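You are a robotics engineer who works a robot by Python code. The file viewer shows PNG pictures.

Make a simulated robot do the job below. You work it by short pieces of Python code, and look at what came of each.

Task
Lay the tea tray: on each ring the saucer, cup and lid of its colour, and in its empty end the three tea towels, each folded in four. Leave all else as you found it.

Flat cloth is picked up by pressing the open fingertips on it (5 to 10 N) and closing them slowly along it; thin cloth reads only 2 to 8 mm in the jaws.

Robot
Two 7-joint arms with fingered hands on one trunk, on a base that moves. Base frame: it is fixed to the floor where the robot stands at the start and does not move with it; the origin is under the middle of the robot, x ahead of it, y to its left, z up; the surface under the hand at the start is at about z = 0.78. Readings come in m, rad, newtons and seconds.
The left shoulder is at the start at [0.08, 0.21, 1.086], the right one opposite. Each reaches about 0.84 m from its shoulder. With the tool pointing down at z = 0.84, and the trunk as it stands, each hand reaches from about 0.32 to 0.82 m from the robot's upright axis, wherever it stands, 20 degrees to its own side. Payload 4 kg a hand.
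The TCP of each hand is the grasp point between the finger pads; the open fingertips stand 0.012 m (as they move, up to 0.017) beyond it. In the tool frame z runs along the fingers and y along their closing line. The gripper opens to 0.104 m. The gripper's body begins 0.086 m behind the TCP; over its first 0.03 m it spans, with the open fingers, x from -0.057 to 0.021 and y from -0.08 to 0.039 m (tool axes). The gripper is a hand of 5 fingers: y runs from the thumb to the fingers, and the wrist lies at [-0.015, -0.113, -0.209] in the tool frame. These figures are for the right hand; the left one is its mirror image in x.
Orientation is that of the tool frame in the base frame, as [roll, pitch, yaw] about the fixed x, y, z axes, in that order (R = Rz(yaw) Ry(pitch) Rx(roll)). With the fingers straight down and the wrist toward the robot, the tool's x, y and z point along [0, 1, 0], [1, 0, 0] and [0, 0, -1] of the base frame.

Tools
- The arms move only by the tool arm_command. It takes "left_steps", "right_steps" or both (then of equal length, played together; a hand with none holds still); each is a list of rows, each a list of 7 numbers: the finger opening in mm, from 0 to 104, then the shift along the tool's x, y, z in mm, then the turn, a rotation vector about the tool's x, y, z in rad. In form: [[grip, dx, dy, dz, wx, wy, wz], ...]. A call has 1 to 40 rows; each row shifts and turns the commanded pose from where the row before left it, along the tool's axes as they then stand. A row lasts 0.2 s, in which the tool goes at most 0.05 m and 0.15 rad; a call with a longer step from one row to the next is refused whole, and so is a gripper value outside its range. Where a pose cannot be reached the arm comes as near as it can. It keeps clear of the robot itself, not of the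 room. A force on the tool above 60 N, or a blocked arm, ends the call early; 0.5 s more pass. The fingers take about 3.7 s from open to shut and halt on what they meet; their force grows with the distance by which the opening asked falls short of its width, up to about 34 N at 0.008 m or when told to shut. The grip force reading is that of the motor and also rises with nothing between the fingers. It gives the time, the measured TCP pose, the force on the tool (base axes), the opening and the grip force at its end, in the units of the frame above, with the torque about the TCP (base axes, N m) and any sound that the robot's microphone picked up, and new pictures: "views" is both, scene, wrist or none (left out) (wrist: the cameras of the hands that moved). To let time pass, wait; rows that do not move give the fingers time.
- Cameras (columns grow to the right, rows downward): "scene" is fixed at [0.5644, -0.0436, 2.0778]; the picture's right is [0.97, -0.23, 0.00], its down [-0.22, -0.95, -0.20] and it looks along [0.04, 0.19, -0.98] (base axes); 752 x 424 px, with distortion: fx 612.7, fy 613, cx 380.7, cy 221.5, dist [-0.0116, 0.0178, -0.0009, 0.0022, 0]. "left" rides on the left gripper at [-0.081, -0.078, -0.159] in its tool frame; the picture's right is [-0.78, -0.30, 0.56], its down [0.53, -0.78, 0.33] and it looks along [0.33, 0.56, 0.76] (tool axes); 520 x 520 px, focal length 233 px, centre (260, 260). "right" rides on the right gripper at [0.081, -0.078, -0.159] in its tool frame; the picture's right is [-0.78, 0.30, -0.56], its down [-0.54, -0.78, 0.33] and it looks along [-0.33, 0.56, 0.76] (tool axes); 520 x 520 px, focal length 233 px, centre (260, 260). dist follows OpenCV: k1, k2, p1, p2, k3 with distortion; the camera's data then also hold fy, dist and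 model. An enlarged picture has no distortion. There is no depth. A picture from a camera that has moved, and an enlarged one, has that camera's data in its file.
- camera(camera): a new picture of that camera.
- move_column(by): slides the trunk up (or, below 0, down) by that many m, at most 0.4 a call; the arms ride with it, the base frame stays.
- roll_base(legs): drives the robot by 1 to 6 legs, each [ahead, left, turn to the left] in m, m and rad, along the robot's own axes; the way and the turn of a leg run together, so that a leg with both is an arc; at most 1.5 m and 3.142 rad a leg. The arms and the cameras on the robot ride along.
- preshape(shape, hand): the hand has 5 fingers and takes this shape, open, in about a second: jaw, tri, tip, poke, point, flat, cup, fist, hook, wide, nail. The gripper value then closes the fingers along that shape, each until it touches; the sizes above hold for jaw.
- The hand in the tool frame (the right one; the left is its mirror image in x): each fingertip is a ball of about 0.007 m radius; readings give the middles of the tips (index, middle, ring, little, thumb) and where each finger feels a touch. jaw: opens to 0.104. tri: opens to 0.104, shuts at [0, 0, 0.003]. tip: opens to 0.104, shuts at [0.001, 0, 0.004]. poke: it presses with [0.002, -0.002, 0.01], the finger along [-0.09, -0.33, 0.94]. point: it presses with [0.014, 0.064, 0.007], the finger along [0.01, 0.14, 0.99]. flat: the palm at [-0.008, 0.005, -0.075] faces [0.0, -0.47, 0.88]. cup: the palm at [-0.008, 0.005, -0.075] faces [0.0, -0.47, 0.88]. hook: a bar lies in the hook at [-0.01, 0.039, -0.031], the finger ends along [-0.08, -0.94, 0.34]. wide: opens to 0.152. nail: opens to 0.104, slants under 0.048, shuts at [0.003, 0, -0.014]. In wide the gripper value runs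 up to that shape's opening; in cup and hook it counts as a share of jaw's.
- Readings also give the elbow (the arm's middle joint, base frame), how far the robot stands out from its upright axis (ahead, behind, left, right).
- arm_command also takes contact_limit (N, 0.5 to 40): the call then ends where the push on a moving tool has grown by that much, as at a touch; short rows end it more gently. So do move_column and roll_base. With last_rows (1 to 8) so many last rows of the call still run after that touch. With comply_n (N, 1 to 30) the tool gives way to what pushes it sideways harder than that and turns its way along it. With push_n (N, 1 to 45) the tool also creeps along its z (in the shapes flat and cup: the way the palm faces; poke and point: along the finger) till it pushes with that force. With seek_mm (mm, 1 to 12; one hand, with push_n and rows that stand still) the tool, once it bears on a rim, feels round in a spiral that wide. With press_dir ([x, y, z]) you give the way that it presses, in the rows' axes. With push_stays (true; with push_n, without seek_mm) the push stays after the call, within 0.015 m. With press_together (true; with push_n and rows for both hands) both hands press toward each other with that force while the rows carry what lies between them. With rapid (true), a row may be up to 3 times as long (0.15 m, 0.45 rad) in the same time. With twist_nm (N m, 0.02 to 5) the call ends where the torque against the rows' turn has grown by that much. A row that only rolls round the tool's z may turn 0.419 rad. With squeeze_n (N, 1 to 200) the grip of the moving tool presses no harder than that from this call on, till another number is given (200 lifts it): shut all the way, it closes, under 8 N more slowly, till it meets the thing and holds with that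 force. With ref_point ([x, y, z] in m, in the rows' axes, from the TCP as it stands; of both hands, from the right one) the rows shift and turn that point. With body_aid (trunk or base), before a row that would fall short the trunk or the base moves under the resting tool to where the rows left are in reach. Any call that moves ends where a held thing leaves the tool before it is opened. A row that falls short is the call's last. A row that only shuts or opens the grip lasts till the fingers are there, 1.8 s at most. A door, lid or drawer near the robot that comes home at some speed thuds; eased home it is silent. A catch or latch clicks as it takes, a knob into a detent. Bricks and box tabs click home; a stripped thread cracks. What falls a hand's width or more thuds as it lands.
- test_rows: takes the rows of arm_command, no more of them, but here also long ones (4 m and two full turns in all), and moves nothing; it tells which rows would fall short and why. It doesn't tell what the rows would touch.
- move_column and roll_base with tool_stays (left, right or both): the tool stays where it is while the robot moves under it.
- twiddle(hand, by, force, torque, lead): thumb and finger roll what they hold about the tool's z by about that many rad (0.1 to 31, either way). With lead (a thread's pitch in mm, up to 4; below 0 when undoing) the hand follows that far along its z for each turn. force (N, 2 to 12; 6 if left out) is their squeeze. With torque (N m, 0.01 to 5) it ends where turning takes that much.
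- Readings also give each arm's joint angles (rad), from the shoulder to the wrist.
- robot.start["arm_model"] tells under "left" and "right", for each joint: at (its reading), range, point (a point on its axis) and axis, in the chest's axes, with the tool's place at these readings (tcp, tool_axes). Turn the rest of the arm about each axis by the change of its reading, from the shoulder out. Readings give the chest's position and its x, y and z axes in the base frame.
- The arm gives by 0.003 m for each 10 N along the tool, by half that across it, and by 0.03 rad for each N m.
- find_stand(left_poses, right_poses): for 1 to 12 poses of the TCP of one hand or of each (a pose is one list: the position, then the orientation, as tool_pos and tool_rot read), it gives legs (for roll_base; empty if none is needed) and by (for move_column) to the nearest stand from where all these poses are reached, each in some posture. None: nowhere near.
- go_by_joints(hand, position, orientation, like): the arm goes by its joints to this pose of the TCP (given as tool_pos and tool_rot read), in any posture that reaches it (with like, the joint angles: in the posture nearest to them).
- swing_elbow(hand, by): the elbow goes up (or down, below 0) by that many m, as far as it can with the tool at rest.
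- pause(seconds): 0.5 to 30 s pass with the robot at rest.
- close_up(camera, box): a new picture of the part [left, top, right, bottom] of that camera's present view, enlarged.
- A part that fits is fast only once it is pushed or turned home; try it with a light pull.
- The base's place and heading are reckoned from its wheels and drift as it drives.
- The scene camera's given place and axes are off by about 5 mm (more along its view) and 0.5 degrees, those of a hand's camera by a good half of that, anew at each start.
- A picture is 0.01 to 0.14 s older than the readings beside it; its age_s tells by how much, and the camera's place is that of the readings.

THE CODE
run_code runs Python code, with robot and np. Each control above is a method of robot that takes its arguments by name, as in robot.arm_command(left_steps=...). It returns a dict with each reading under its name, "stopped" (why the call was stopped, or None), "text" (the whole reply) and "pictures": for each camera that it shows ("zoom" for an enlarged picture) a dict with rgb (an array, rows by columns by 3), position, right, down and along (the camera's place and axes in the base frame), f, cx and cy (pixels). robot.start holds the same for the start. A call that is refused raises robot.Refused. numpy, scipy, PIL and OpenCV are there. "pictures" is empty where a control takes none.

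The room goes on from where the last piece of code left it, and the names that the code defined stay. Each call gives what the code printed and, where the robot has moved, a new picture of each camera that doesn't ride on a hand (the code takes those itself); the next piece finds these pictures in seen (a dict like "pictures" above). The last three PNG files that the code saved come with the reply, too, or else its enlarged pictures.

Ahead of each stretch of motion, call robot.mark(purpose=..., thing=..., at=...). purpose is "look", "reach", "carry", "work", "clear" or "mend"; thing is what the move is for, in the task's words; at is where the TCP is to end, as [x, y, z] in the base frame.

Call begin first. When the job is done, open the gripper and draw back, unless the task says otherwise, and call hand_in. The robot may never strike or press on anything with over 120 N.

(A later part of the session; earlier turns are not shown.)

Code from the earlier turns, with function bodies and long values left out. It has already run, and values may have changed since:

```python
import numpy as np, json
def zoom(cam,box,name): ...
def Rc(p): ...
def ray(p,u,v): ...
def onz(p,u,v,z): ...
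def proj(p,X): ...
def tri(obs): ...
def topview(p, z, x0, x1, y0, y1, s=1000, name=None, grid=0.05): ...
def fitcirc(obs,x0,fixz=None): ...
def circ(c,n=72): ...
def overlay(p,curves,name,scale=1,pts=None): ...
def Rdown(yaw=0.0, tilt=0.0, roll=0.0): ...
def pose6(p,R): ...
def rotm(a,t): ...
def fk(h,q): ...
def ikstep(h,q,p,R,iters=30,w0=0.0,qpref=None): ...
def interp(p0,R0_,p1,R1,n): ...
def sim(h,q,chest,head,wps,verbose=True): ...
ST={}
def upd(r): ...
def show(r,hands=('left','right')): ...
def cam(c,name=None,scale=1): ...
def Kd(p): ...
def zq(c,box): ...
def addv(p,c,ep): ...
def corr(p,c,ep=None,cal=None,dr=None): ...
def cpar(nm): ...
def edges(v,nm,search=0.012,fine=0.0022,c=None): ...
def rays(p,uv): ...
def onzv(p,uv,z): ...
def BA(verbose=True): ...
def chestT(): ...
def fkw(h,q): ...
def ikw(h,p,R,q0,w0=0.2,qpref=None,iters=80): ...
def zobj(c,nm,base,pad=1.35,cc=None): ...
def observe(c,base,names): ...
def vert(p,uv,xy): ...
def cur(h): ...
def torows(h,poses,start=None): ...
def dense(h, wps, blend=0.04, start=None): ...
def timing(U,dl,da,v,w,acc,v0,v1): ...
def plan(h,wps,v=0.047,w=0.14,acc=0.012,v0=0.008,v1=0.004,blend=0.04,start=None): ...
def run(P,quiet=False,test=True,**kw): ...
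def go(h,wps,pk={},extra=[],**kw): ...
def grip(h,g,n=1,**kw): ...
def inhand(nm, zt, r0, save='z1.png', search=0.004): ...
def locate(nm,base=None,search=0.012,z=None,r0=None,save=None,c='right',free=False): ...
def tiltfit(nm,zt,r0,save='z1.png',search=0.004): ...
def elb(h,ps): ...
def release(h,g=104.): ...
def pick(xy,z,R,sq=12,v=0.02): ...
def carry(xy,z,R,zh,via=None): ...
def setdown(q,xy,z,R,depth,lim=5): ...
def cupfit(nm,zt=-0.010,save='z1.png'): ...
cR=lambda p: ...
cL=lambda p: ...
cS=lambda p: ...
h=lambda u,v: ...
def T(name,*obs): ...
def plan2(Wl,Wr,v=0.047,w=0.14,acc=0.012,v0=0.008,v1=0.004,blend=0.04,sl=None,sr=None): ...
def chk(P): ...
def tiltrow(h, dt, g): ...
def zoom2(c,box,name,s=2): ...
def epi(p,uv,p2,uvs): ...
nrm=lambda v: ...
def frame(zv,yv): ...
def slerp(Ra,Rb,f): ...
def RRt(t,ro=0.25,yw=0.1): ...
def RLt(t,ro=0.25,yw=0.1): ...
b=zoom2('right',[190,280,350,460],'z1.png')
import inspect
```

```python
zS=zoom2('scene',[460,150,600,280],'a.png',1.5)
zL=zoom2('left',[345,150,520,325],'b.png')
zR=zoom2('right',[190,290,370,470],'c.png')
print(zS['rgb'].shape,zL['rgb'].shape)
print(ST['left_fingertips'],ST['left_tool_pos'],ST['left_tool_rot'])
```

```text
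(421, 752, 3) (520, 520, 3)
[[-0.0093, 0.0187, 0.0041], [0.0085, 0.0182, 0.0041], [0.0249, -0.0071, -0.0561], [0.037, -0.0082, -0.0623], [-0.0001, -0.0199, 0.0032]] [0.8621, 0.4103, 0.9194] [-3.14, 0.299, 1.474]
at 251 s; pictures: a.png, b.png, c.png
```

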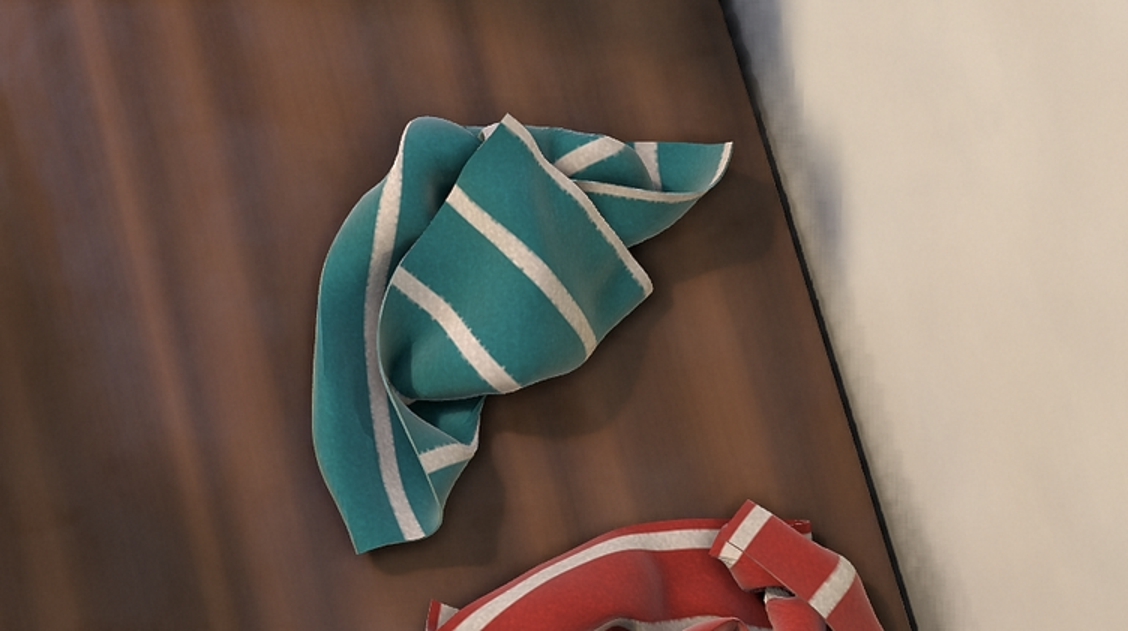

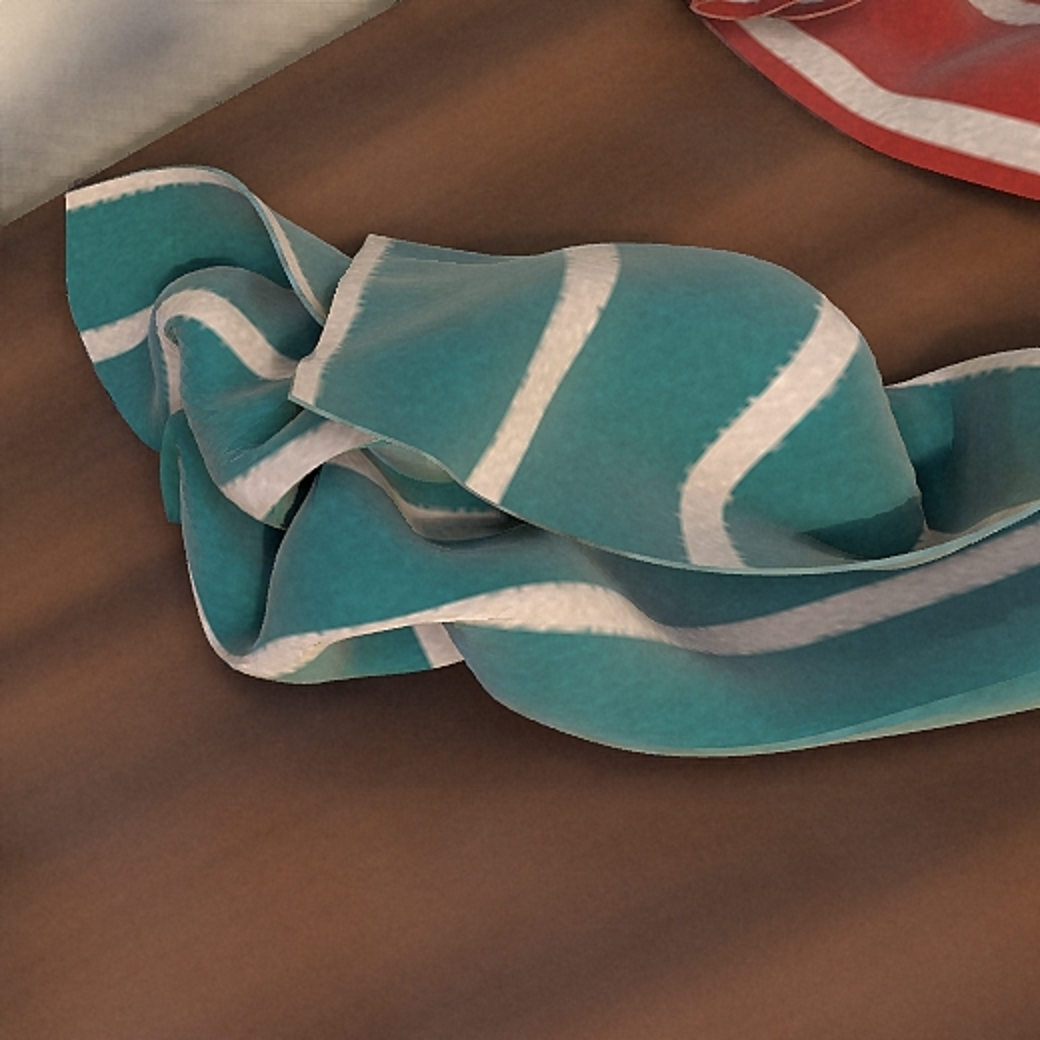

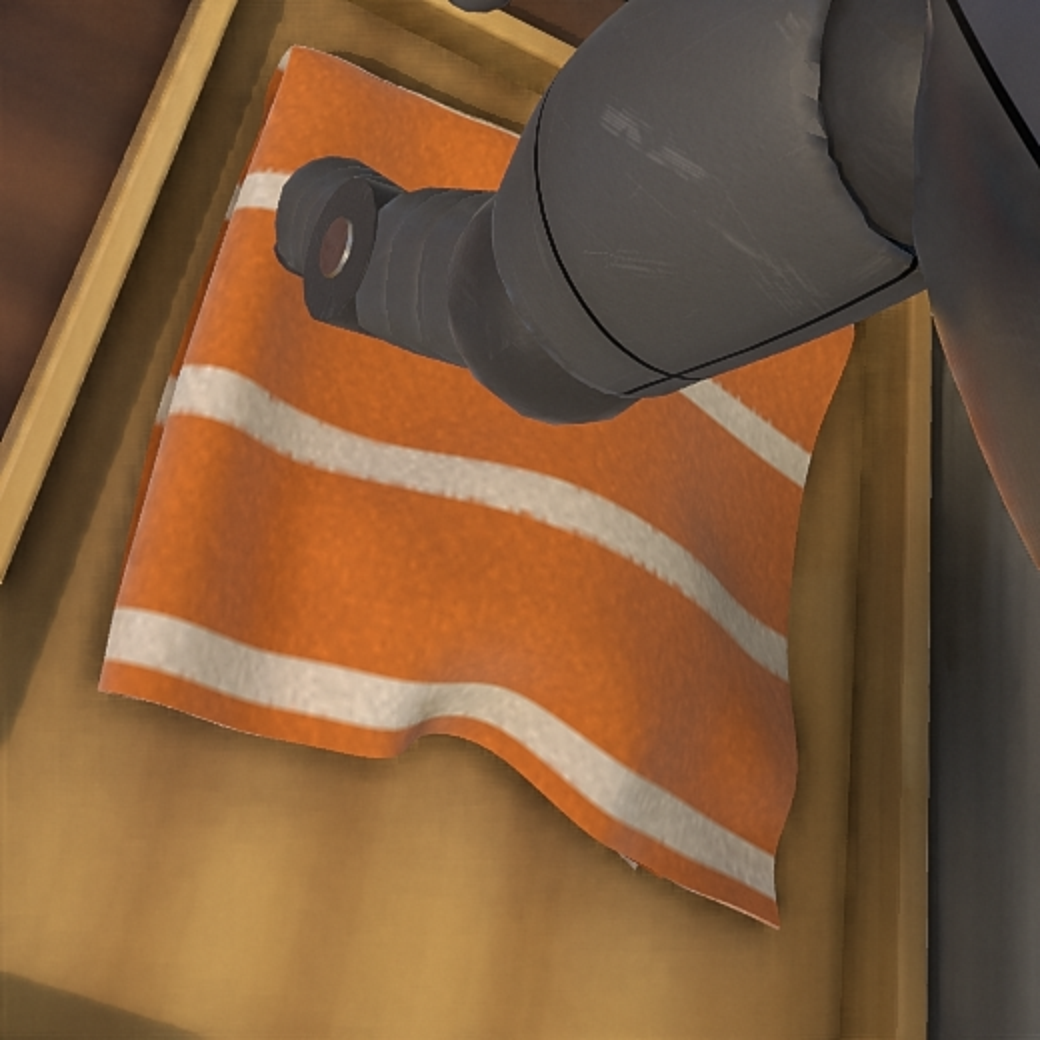

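```python
import time
zS=zoom2('scene',[480,160,560,205],'a.png',2)
zL=zoom2('left',[375,180,455,260],'b.png')
print(zS['rgb'].shape,zS['f'],zL['f'])
```

```text
(421, 752, 3) 5730.7 1513.2
at 251 s; pictures: a.png, b.png
```

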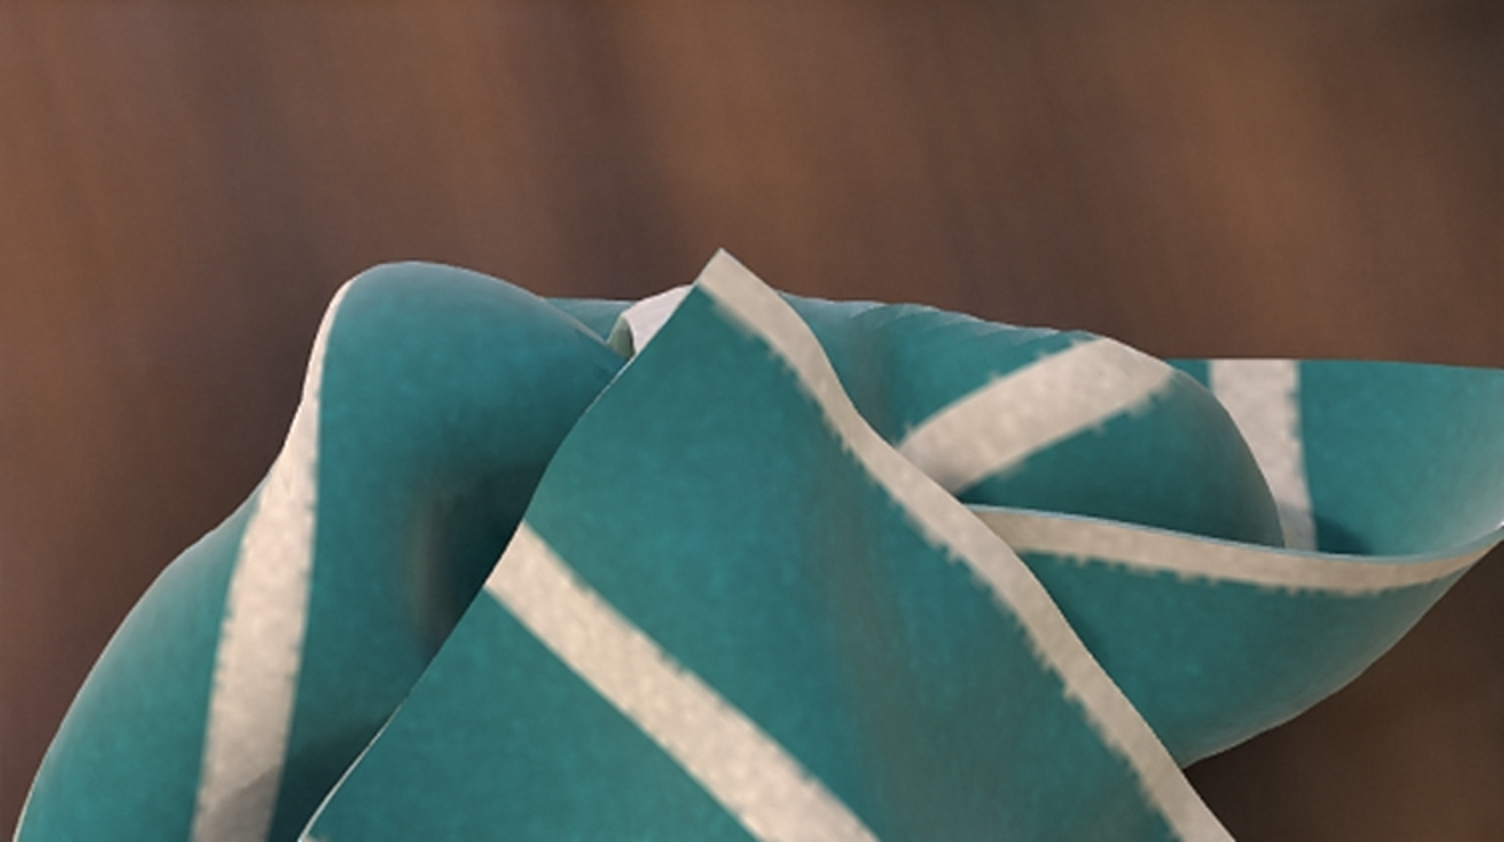

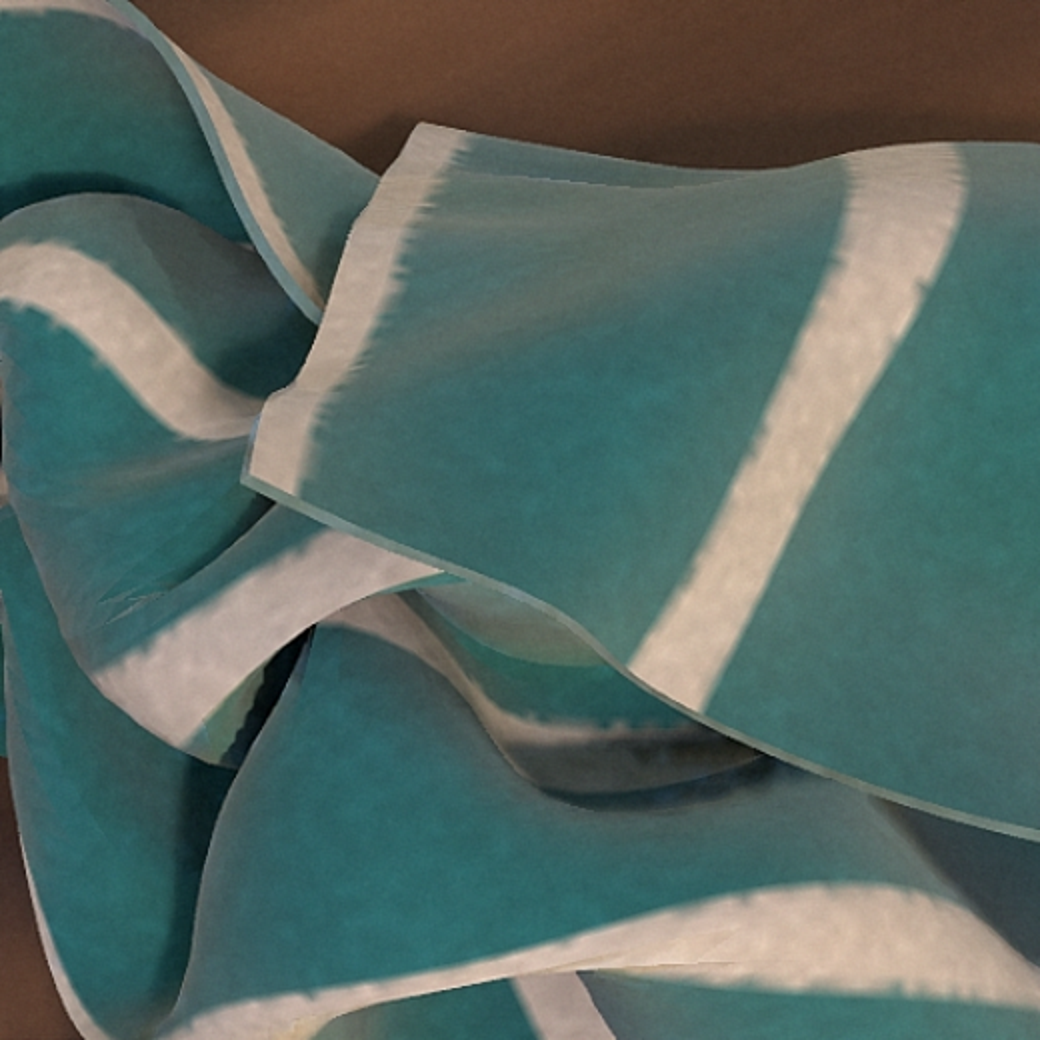

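```python
A2=T('corner',(zS,h(721,248)),(zL,h(241,480)))
s1a=T('stripe1 a',(zS,h(523,522)),(zL,h(627,668)))
s1b=T('stripe1 b',(zS,h(485,585)),(zL,h(705,712)))
k1=T('kink1',(zS,h(812,330)),(zL,h(268,395)))
k2=T('kink2',(zS,h(858,413)),(zL,h(297,378)))
k3=T('kink3',(zS,h(1020,556)),(zL,h(352,228)))
r1=T('ridge a',(zS,h(622,315)),(zL,h(185,750)))
r2=T('ridge b',(zS,h(690,285)),(zL,h(92,675)))
r3=T('hump',(zS,h(1105,338)),(zL,h(20,245)))
r4=T('hump2',(zS,h(350,282)),(zL,h(160,1035)))
print(zL['position'],zS['position'])
for X in (k1,k2,k3,s1a):print(np.linalg.norm(X-A2).round(4),nrm(X-A2).round(2))
```

```text
corner [0.913  0.2392 0.8493] [0.001, 0.001]
stripe1 a [0.8878 0.2175 0.831 ] [0.0007, 0.0007]
stripe1 b [0.8829 0.2125 0.8256] [0.0006, 0.0006]
kink1 [0.9215 0.2288 0.8449] [0.001, 0.001]
kink2 [0.9264 0.2202 0.8362] [0.0009, 0.0009]
kink3 [0.9411 0.2013 0.8307] [0.0009, 0.0009]
ridge a [0.9093 0.242  0.8137] [0.0003, 0.0003]
ridge b [0.9189 0.2438 0.8152] [0.0018, 0.0018]
hump [0.9585 0.2241 0.8294] [0.0016, 0.0016]
hump2 [0.8871 0.2569 0.7993] [0.0035, 0.0035]
[0.78628108 0.38667275 1.09553597] [ 0.56144796 -0.04279752  2.07809581]
0.0142 [ 0.6  -0.73 -0.32]
0.0267 [ 0.5  -0.71 -0.49]
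0.0508 [ 0.55 -0.75 -0.37]
0.0379 [-0.66 -0.57 -0.48]
at 251 s; pictures: none, as the robot has not moved
```

```python
uu=nrm([0.55,-0.73,-0.40]);vv=nrm([-0.66,-0.57,-0.48]);nn=nrm(-np.cross(uu,vv));print(nn)
ang=0.45
Rg=frame(np.cos(ang)*uu-np.sin(ang)*nn,nn);print(Rg.round(2))
Pg=A2+0.015*uu+0.011*vv+0.003*nn;print(Pg)
for nm,X in dict(corner=A2,k1=k1,k2=k2,k3=k3,s1a=s1a,r1=r1,r2=r2,hump=r3,rid=np.array([0.908,0.227,0.828])).items():print(nm,(Rg.T@(X-Pg)).round(4))
pre=Pg-0.04*Rg[:,2]
P={'left':plan('left',[(pre-0.04*Rg[:,2],slerp(cur('left')[1],Rg,0.85) if False else Rg,28),(pre,Rg,28)])}
chk(P)
chk({'left':P['left']+plan('left',[(Pg,Rg,28)],start=(pre,Rg))})
```

```text
[-0.12717833 -0.54861241  0.82634744]
[[ 0.82  0.13  0.55]
 [ 0.4  -0.81 -0.42]
 [ 0.4   0.57 -0.72]]
[0.91356182 0.22027325 0.84049392]
corner [ 0.0107 -0.0104 -0.0146]
k1 [ 0.0118 -0.0034 -0.0023]
k2 [ 0.0089 -0.0008  0.0102]
k3 [0.0112 0.0133 0.0303]
s1a [-0.0261 -0.0064 -0.0062]
r1 [-0.0053 -0.0335  0.0078]
r2 [ 0.0039 -0.0329  0.0113]
hump [ 0.0342 -0.0038  0.0311]
rid [-0.0068 -0.0133  0.0031]
14 rows: every row is in reach
left elbow y 0.55..0.62 zmin 0.94 end [0.5  0.55 0.94] [ 0.7   0.73 -1.2   1.29  1.82 -0.66 -1.63] err 0.000
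17 rows: every row is in reach
left elbow y 0.53..0.62 zmin 0.94 end [0.52 0.53 0.94] [ 0.55  0.73 -1.11  1.11  1.91 -0.64 -1.79] err 0.000
at 251 s; pictures: scene
```

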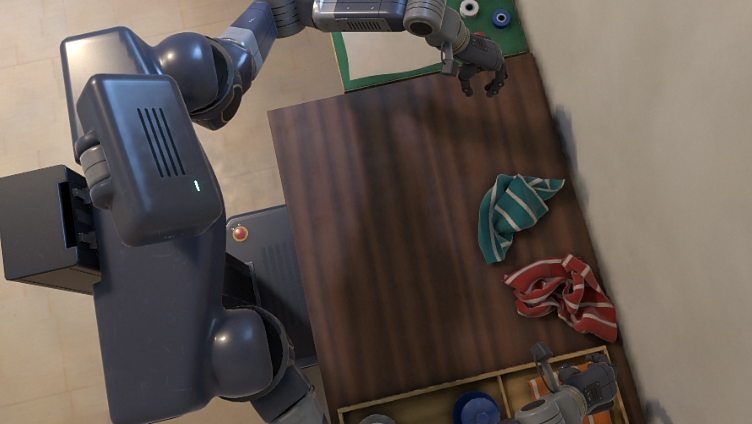

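```python
robot.mark(purpose='reach',thing='teal tea towel (corner)',at=Pg.round(3).tolist())
pre=Pg-0.04*Rg[:,2]
r=go('left',[(pre-0.04*Rg[:,2],slerp(cur('left')[1],Rg,0.9),30),(pre,Rg,30)])
L=cam('left','l.png',2)
zL2=zoom2('left',[225,250,355,380],'b.png')
```

```text
t 254.6 stopped None
 left pos [0.8918, 0.2373, 0.8694] rot [2.473, -0.407, 0.457] F [0.6, -0.1, 0.9] gap 0.0288 gf 0.1 elb [0.502, 0.555, 0.938] q [0.7, 0.733, -1.203, 1.297, 1.812, -0.651, -1.621]
 left joints allow a turn about the tool's z of: [4.363, -0.524]
at 255 s; pictures: scene, l.png, b.png
```

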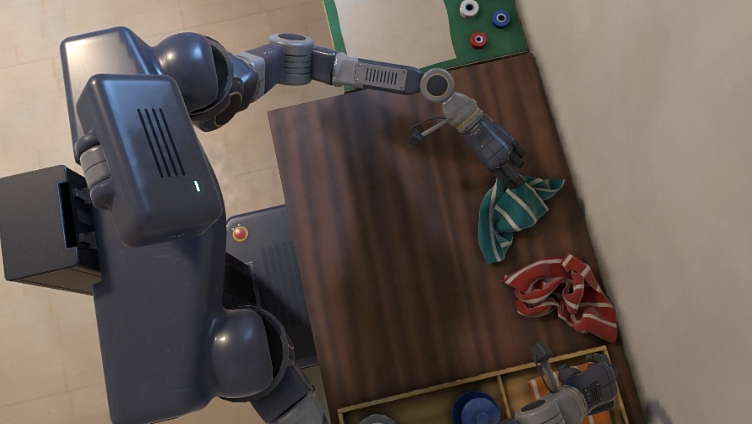

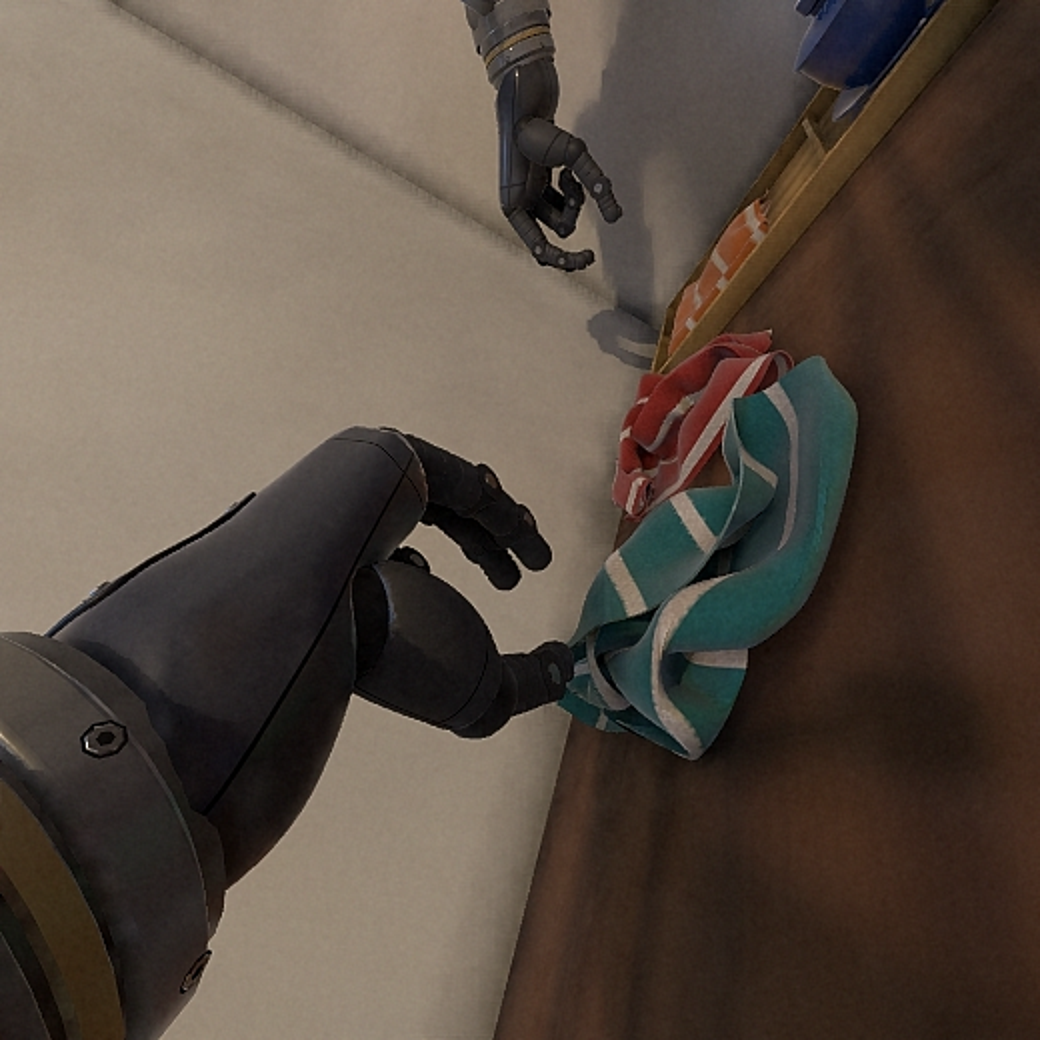

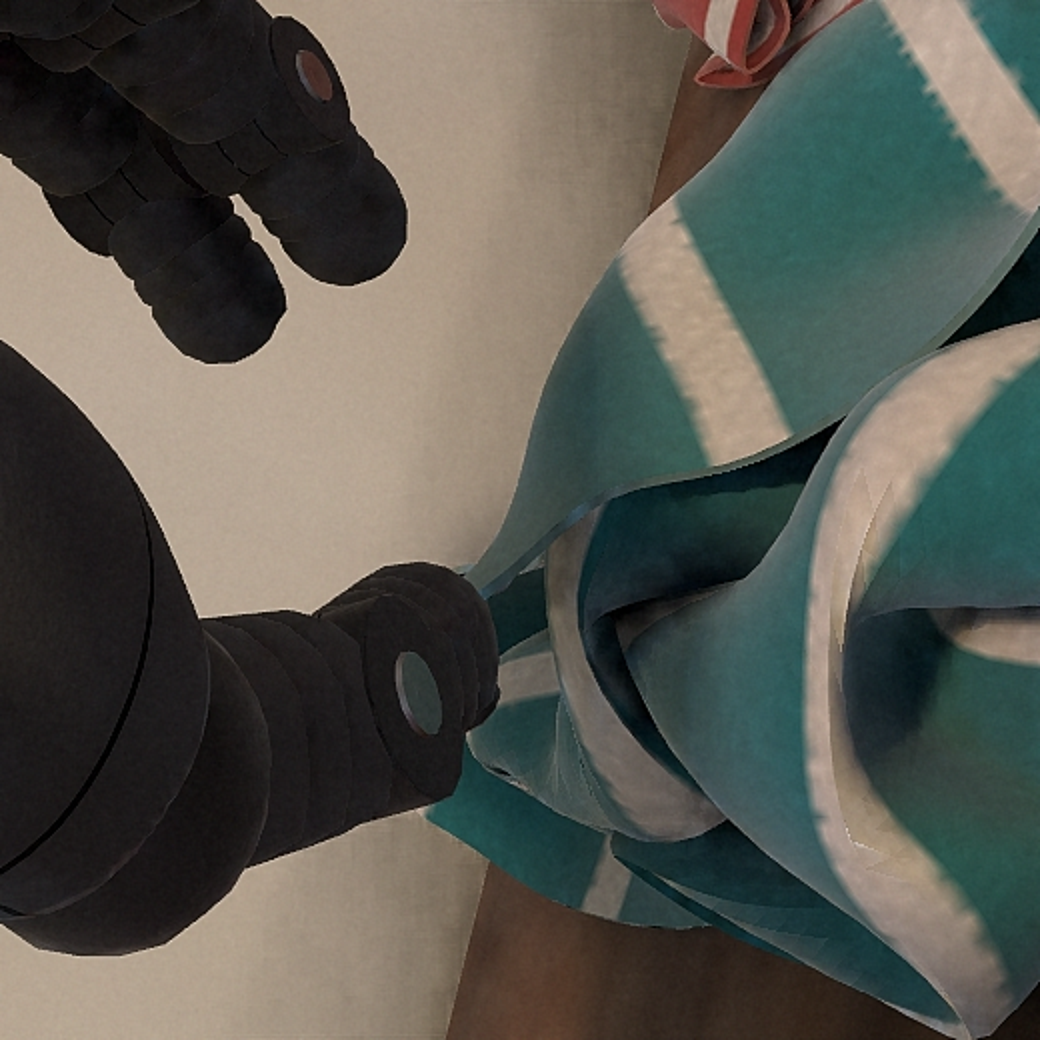

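```python
def curve3(p1,c1,p2,c2,n=200):
    c2=np.array(c2,float);s=np.r_[0,np.cumsum(np.linalg.norm(np.diff(c2,axis=0),axis=1))];t=np.linspace(0,s[-1],n)
    d=np.stack([np.interp(t,s,c2[:,0]),np.interp(t,s,c2[:,1])],1);out=[]
    for q in c1:
        best=None
        for w in d:
            X,e=tri([(p1,*h(*q)),(p2,*h(*w))])
            o,r=ray(p1,*h(*q));o2,r2=ray(p2,*h(*w));cr=np.cross(r,r2);ee=abs((o2-o)@cr)/np.linalg.norm(cr)
            if best is None or ee<best[0]:best=(ee,X,w)
        out.append(best[1]);print(q,best[2].round(),best[1].round(4),'%.4f'%best[0],'tool',(Rg.T@(best[1]-Pg)).round(4))
    return np.array(out)
rd=curve3(zL,[(185,750),(270,660),(345,605),(400,582),(440,572)],zL2,[(720,822),(690,780),(640,725),(590,660),(580,610),(586,560),(600,510)])
rd2=curve3(zL,[(92,675),(170,640),(250,585),(325,532)],zL2,[(650,840),(605,790),(560,690),(548,600),(552,545)])
se=curve3(zL,[(330,520),(440,568),(560,612),(627,668)],zL2,[(470,610),(540,550),(600,500),(650,483),(715,468),(790,440)])
print(proj(zL2,np.array([A2,s1a]))*2)
```

```text
(185, 750) [702. 797.] [0.9103 0.2412 0.8121] 0.0000 tool [-0.0054 -0.0336  0.0098]
(270, 660) [619. 698.] [0.9085 0.2359 0.825 ] 0.0001 tool [-0.0039 -0.0222  0.0018]
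(345, 605) [583. 627.] [0.9066 0.2311 0.8319] 0.0001 tool [-0.0048 -0.0146 -0.0022]
(400, 582) [583. 582.] [0.9051 0.227  0.8337] 0.0001 tool [-0.0069 -0.0104 -0.0026]
(440, 572) [587. 555.] [0.9037 0.2245 0.8346] 0.0001 tool [-0.0088 -0.008  -0.003 ]
(92, 675) [641. 830.] [0.922  0.2427 0.8126] 0.0001 tool [ 0.005  -0.033   0.0154]
(170, 640) [591. 758.] [0.9161 0.2403 0.8233] 0.0000 tool [ 0.0034 -0.0257  0.0054]
(250, 585) [559. 682.] [0.9139 0.2348 0.8301] 0.0000 tool [ 0.002  -0.0177  0.0016]
(325, 532) [550. 614.] [0.9134 0.2279 0.8332] 0.0000 tool [ 0.0001 -0.0104  0.002 ]
(330, 520) [478. 603.] [0.9092 0.233  0.8435] 0.0001 tool [ 0.0027 -0.0092 -0.0099]
(440, 568) [539. 551.] [0.901  0.2284 0.8414] 0.0000 tool [-0.0068 -0.0077 -0.011 ]
(560, 612) [625. 491.] [0.8941 0.2209 0.8361] 0.0000 tool [-0.0175 -0.0054 -0.0078]
(627, 668) [712. 469.] [0.8893 0.2162 0.829 ] 0.0000 tool [-0.0262 -0.0063 -0.0034]
[[403.27975563 639.66728304]
 [701.19104374 465.16467099]]
at 255 s; pictures: none, as the robot has not moved
```

```python
tp=lambda x,y,z:Pg+Rg@np.array([x,y,z])
r=go('left',[(tp(-0.001,0.001,-0.015),Rg,30),(tp(-0.001,0.006,-0.009),Rg,18),(tp(-0.001,0.010,0.0),Rg,13)],pk=dict(v=0.007,acc=0.004,v0=0.006,v1=0.003,blend=0.004))
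zL3=zoom2('left',[225,250,355,380],'b.png')
zS3=zoom2('scene',[470,150,580,212],'a.png',1.5)
```

```text
t 256.5 stopped None
 left pos [0.9137, 0.2122, 0.8464] rot [2.473, -0.407, 0.457] F [0.2, 0.7, -0.5] gap 0.0174 gf 21.6 elb [0.523, 0.53, 0.938] q [0.538, 0.735, -1.115, 1.136, 1.878, -0.621, -1.738]
 left joints allow a turn about the tool's z of: [2.443, -0.524]
at 257 s; pictures: scene, b.png, a.png
```

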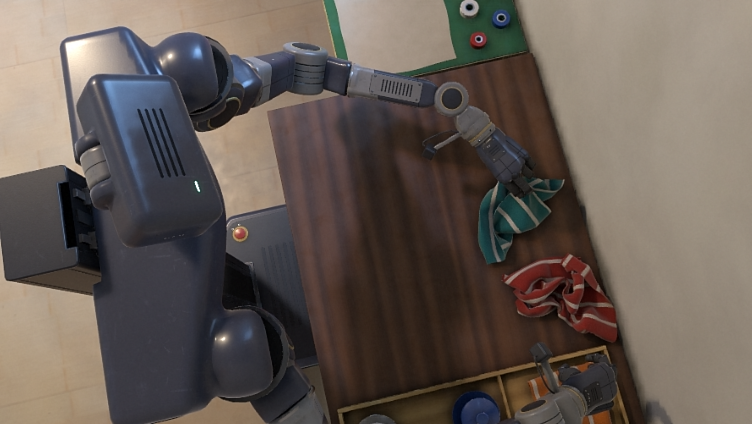

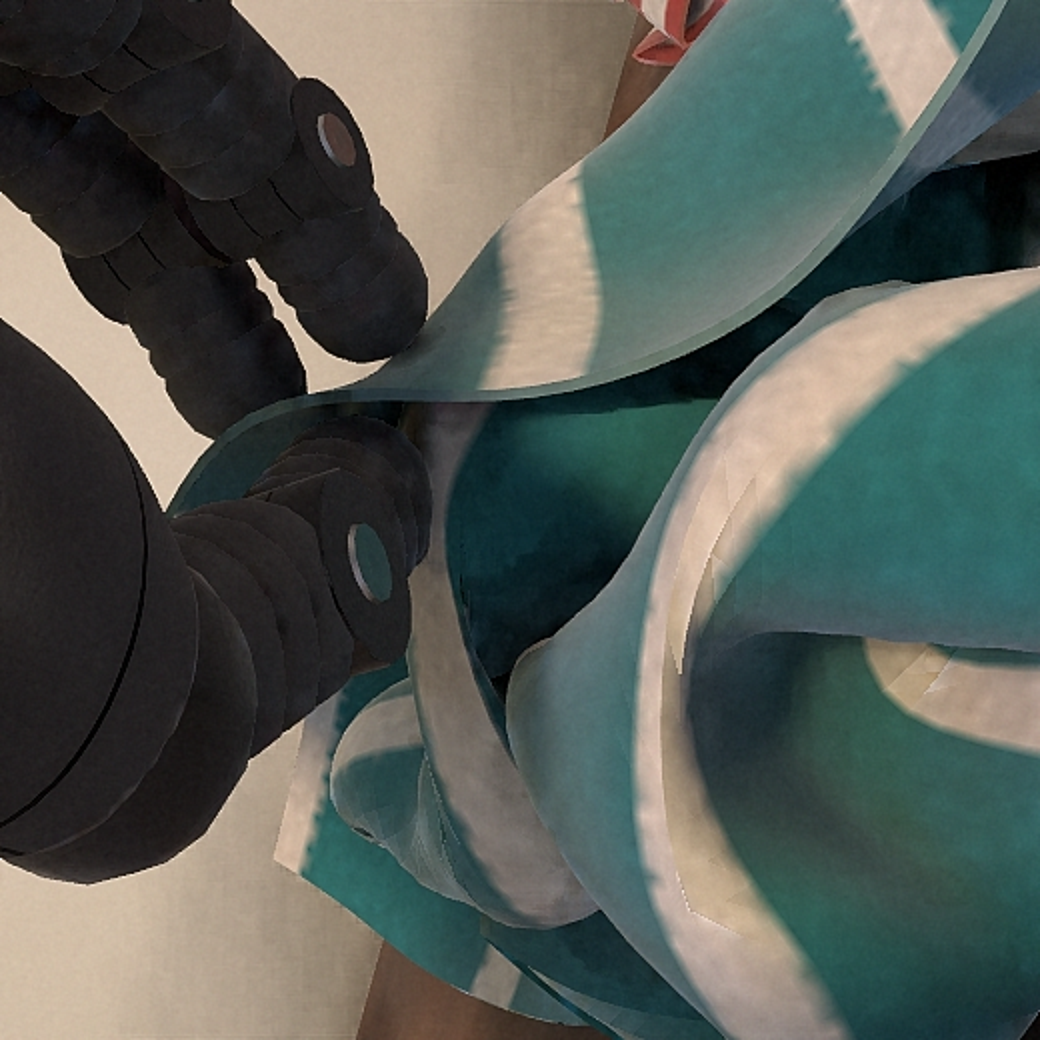

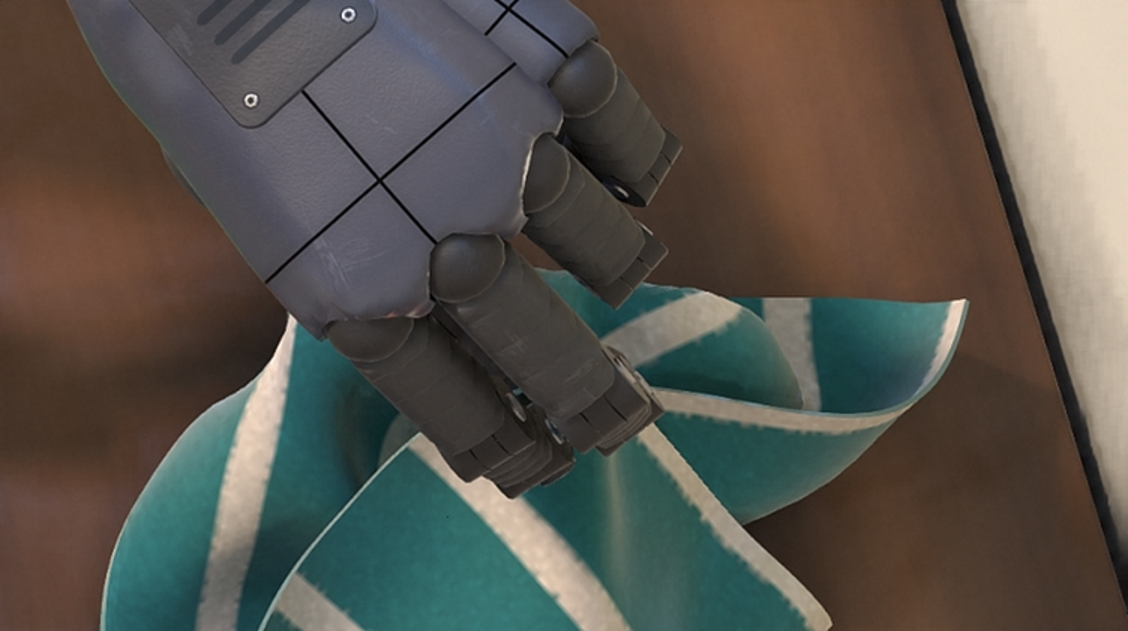

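```python
r=grip('left',0,squeeze_n=20)
zL3=zoom2('left',[225,250,355,380],'b.png')
p0,R0=cur('left')
Wl=[(p0+[-0.012,0.012,0.10],slerp(R0,Rdown(-0.2,0.3),0.3),0),((0.77,0.33,1.23),Rdown(-0.2,0.3),0)]
pr,Rr=cur('right')
Wr=[(pr+[-0.04,0.035,0.035],slerp(Rr,Rdown(0,0,0.9),0.25),32),((0.75,0.02,1.0),Rdown(0,0,0.9),36)]
P=plan2(Wl,Wr,v=0.035);chk(P)
```

```text
t 260.1 stopped None
 left pos [0.9138, 0.2117, 0.8464] rot [2.473, -0.407, 0.457] F [0.3, 0.3, -0.7] gap 0.0000 gf 19.6 elb [0.523, 0.53, 0.938] q [0.536, 0.735, -1.115, 1.134, 1.878, -0.621, -1.738]
 left_mean force: [0.27, 0.24, -0.71]
 right_mean force: [0.7, 0.49, -0.42]
 left joints allow a turn about the tool's z of: [2.443, -0.524]
 tips [[-0.007, 0.0045, 0.0033], [0.0091, 0.0049, 0.0041], [0.0253, -0.0068, -0.0613], [0.0359, -0.0069, -0.0667], [-0.0018, -0.0066, 0.0034]]
15 rows: every row is in reach
left elbow y 0.54..0.60 zmin 0.94 end [0.61 0.59 1.18] [ 0.6   1.68 -0.66  1.83  1.1  -1.85  0.75] err 0.000
right elbow y -0.29..-0.27 zmin 1.02 end [ 0.38 -0.27  1.02] [ 1.47  1.09 -1.42  1.94  1.63 -0.92  0.6 ] err 0.000
at 260 s; pictures: scene, b.png
```

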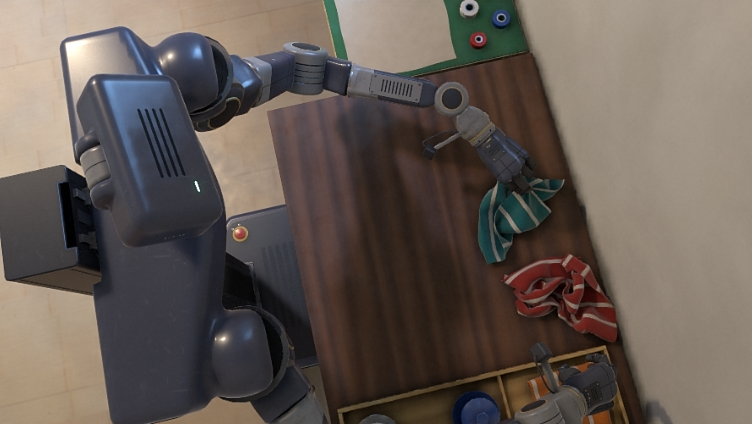

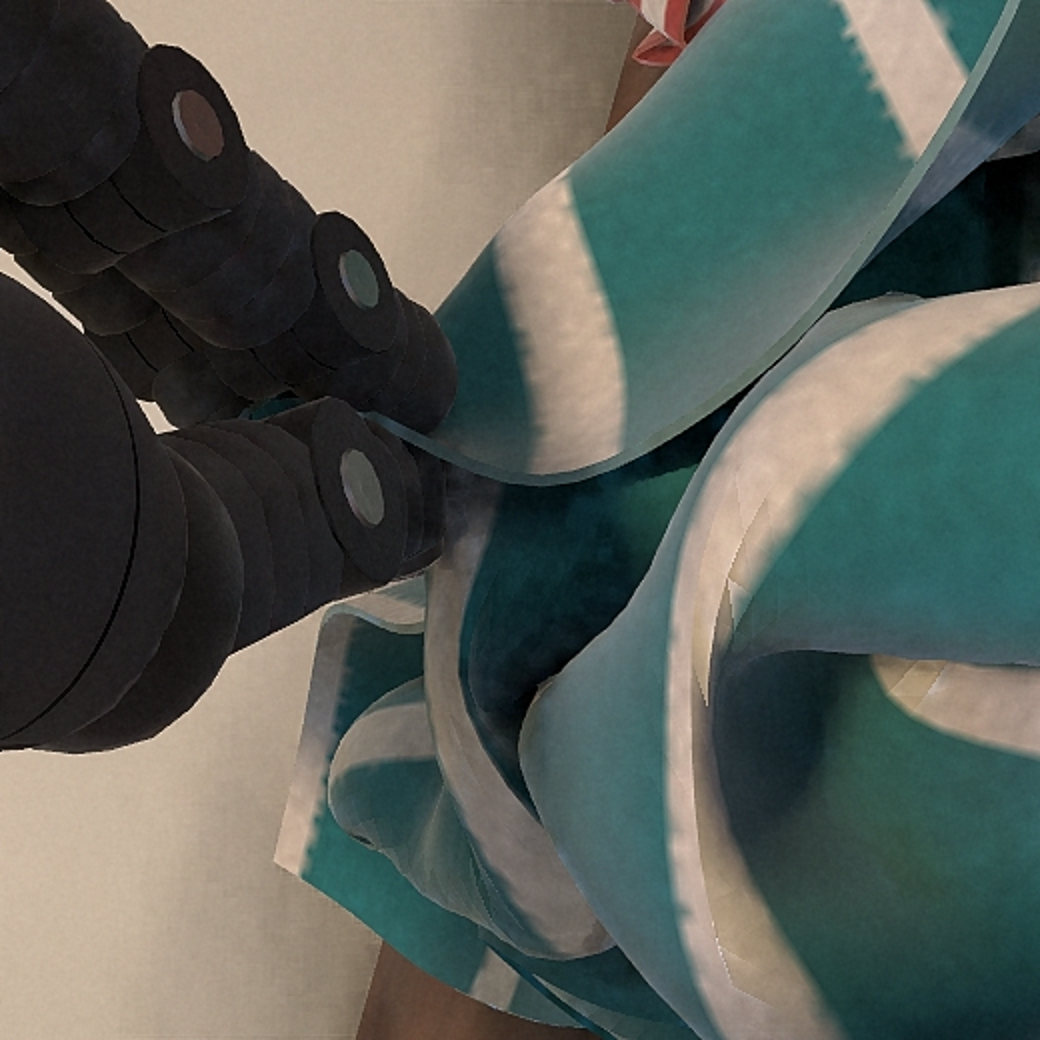

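```python
robot.mark(purpose='work',thing='teal tea towel (lift by a corner to open it out)',at=[0.77,0.33,1.23])
r=run(P)
L=cam('left','l.png',2);R=cam('right','r.png',2);S=cam('scene','s.png',2)
```

```text
t 263.7 stopped None
 left pos [0.7704, 0.3316, 1.2298] rot [2.841, -0.002, 1.369] F [0.5, -0.9, 1.1] gap 0.0000 gf 19.5 elb [0.594, 0.607, 1.199] q [0.653, 1.731, -0.707, 1.834, 1.162, -1.784, 0.787]
 right pos [0.7496, 0.0206, 0.9992] rot [-3.142, -0.899, 1.573] F [-2.0, 2.5, -0.1] gap 0.0345 gf 0.1 elb [0.374, -0.272, 1.026] q [1.478, 1.093, -1.424, 1.937, 1.642, -0.913, 0.583]
 left joints allow a turn about the tool's z of: [1.92, -0.524]
 right joints allow a turn about the tool's z of: [2.967, -3.142]
at 265 s; pictures: scene, l.png, r.png, s.png
```

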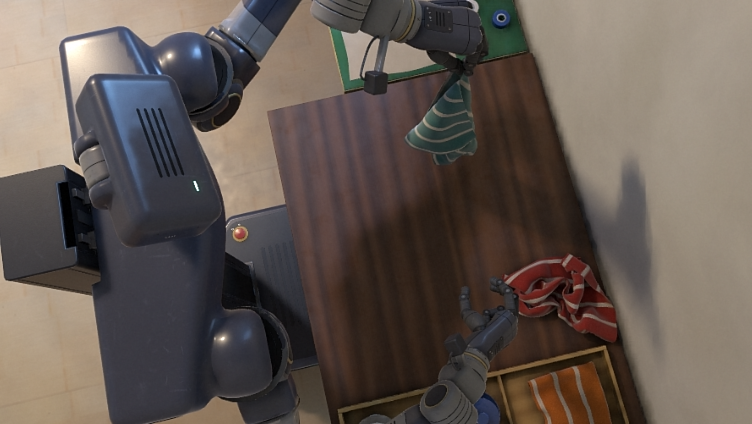

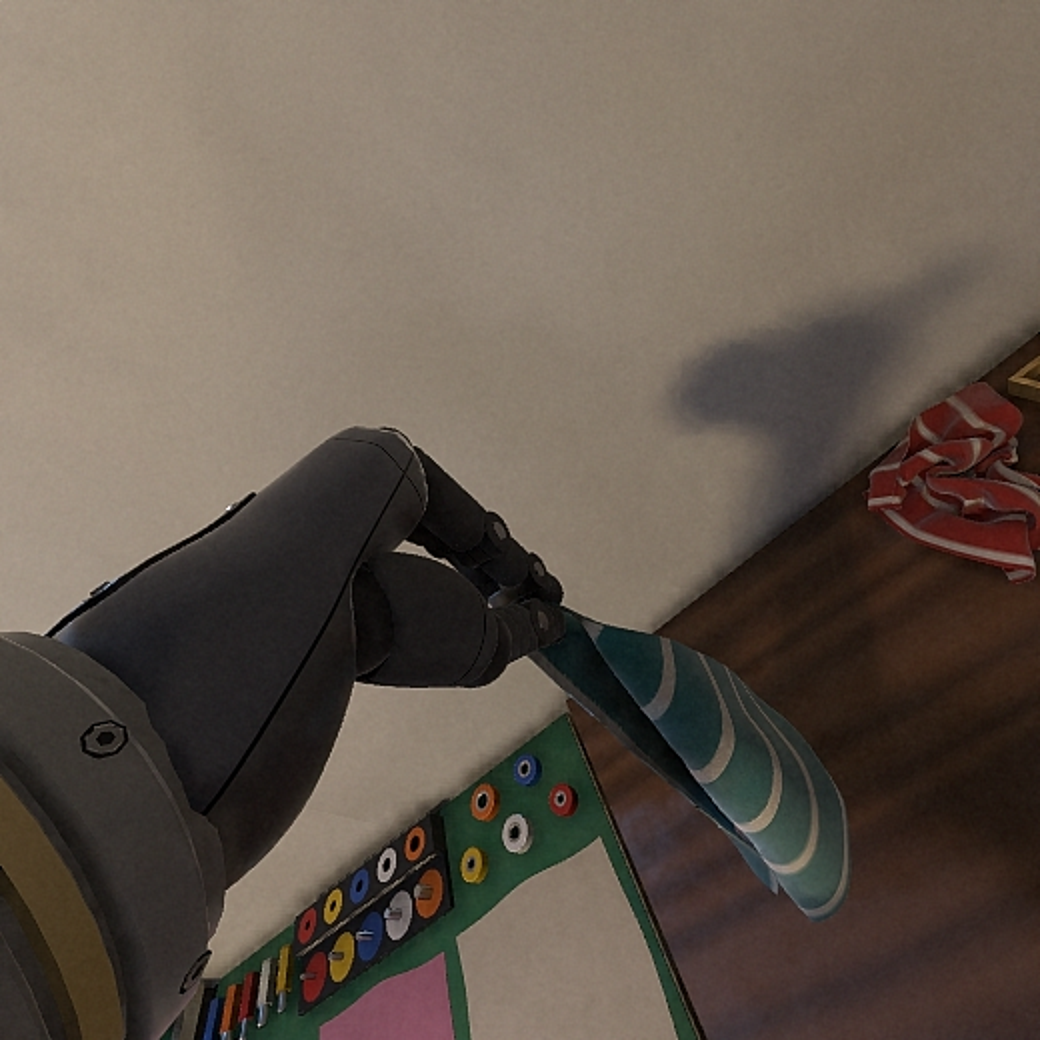

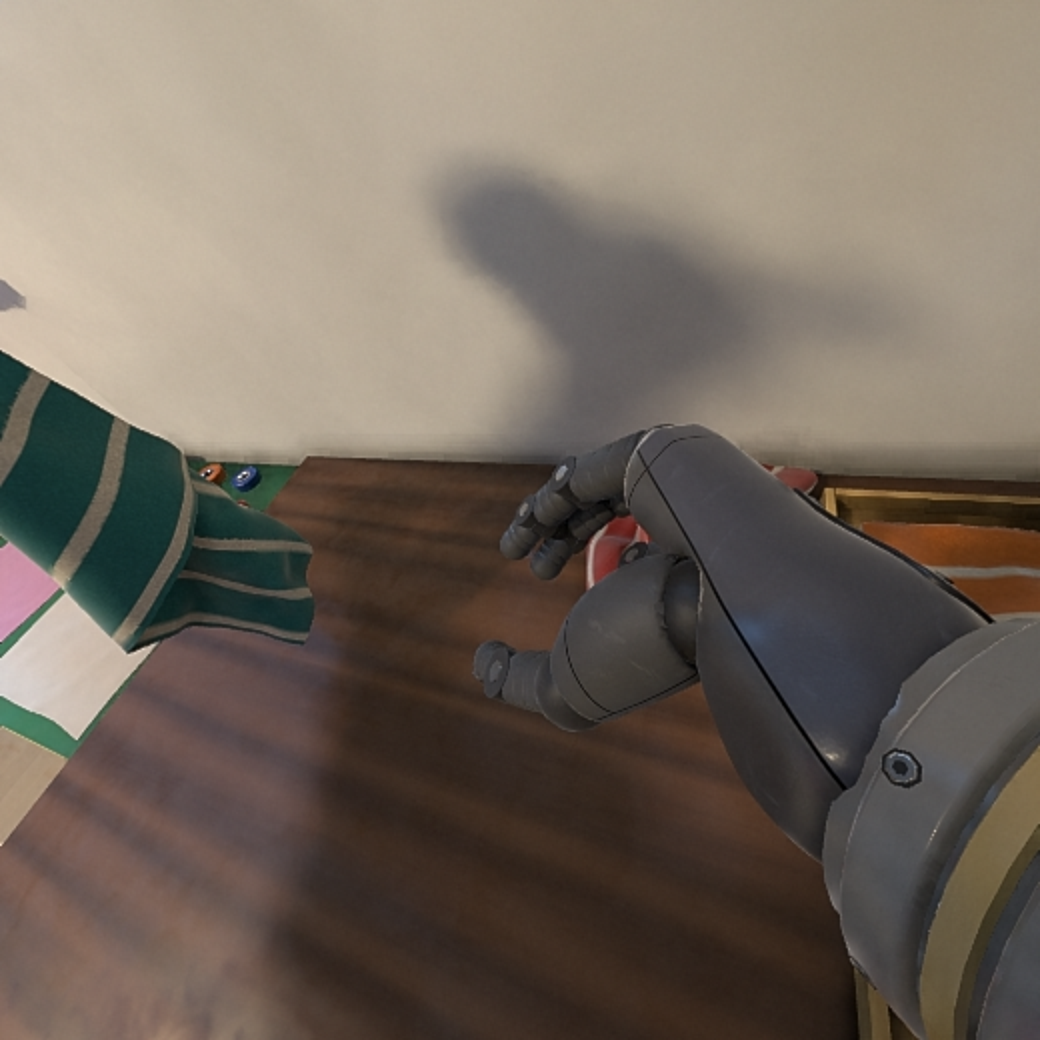

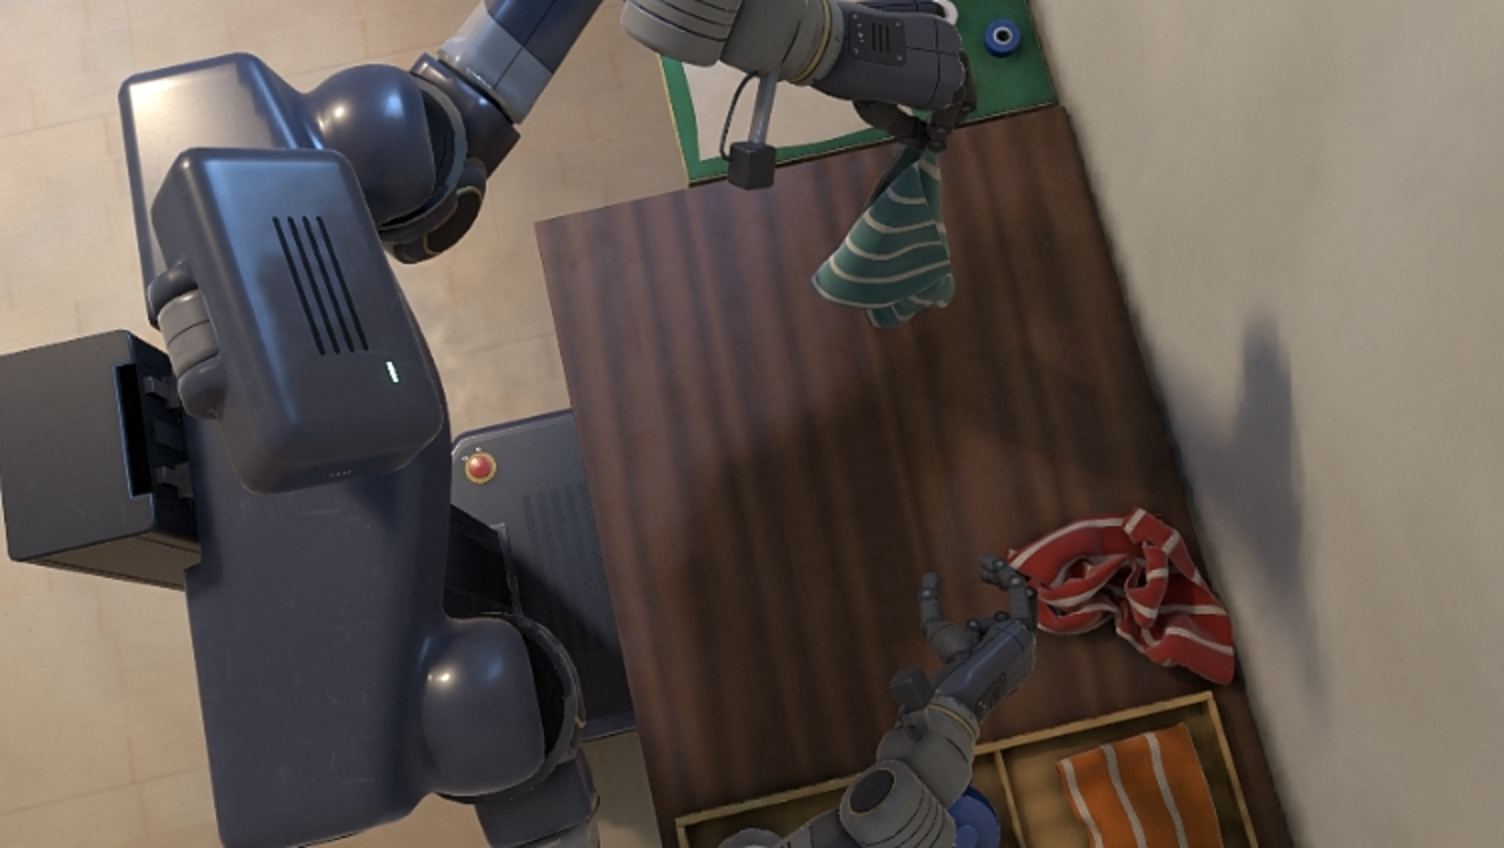

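```python
zS=zoom2('scene',[370,60,530,170],'a.png',1.6)
zL=zoom2('left',[260,290,440,470],'b.png')
zR=zoom2('right',[0,165,180,345],'c.png')
```

```text
at 270 s; pictures: a.png, b.png, c.png
```

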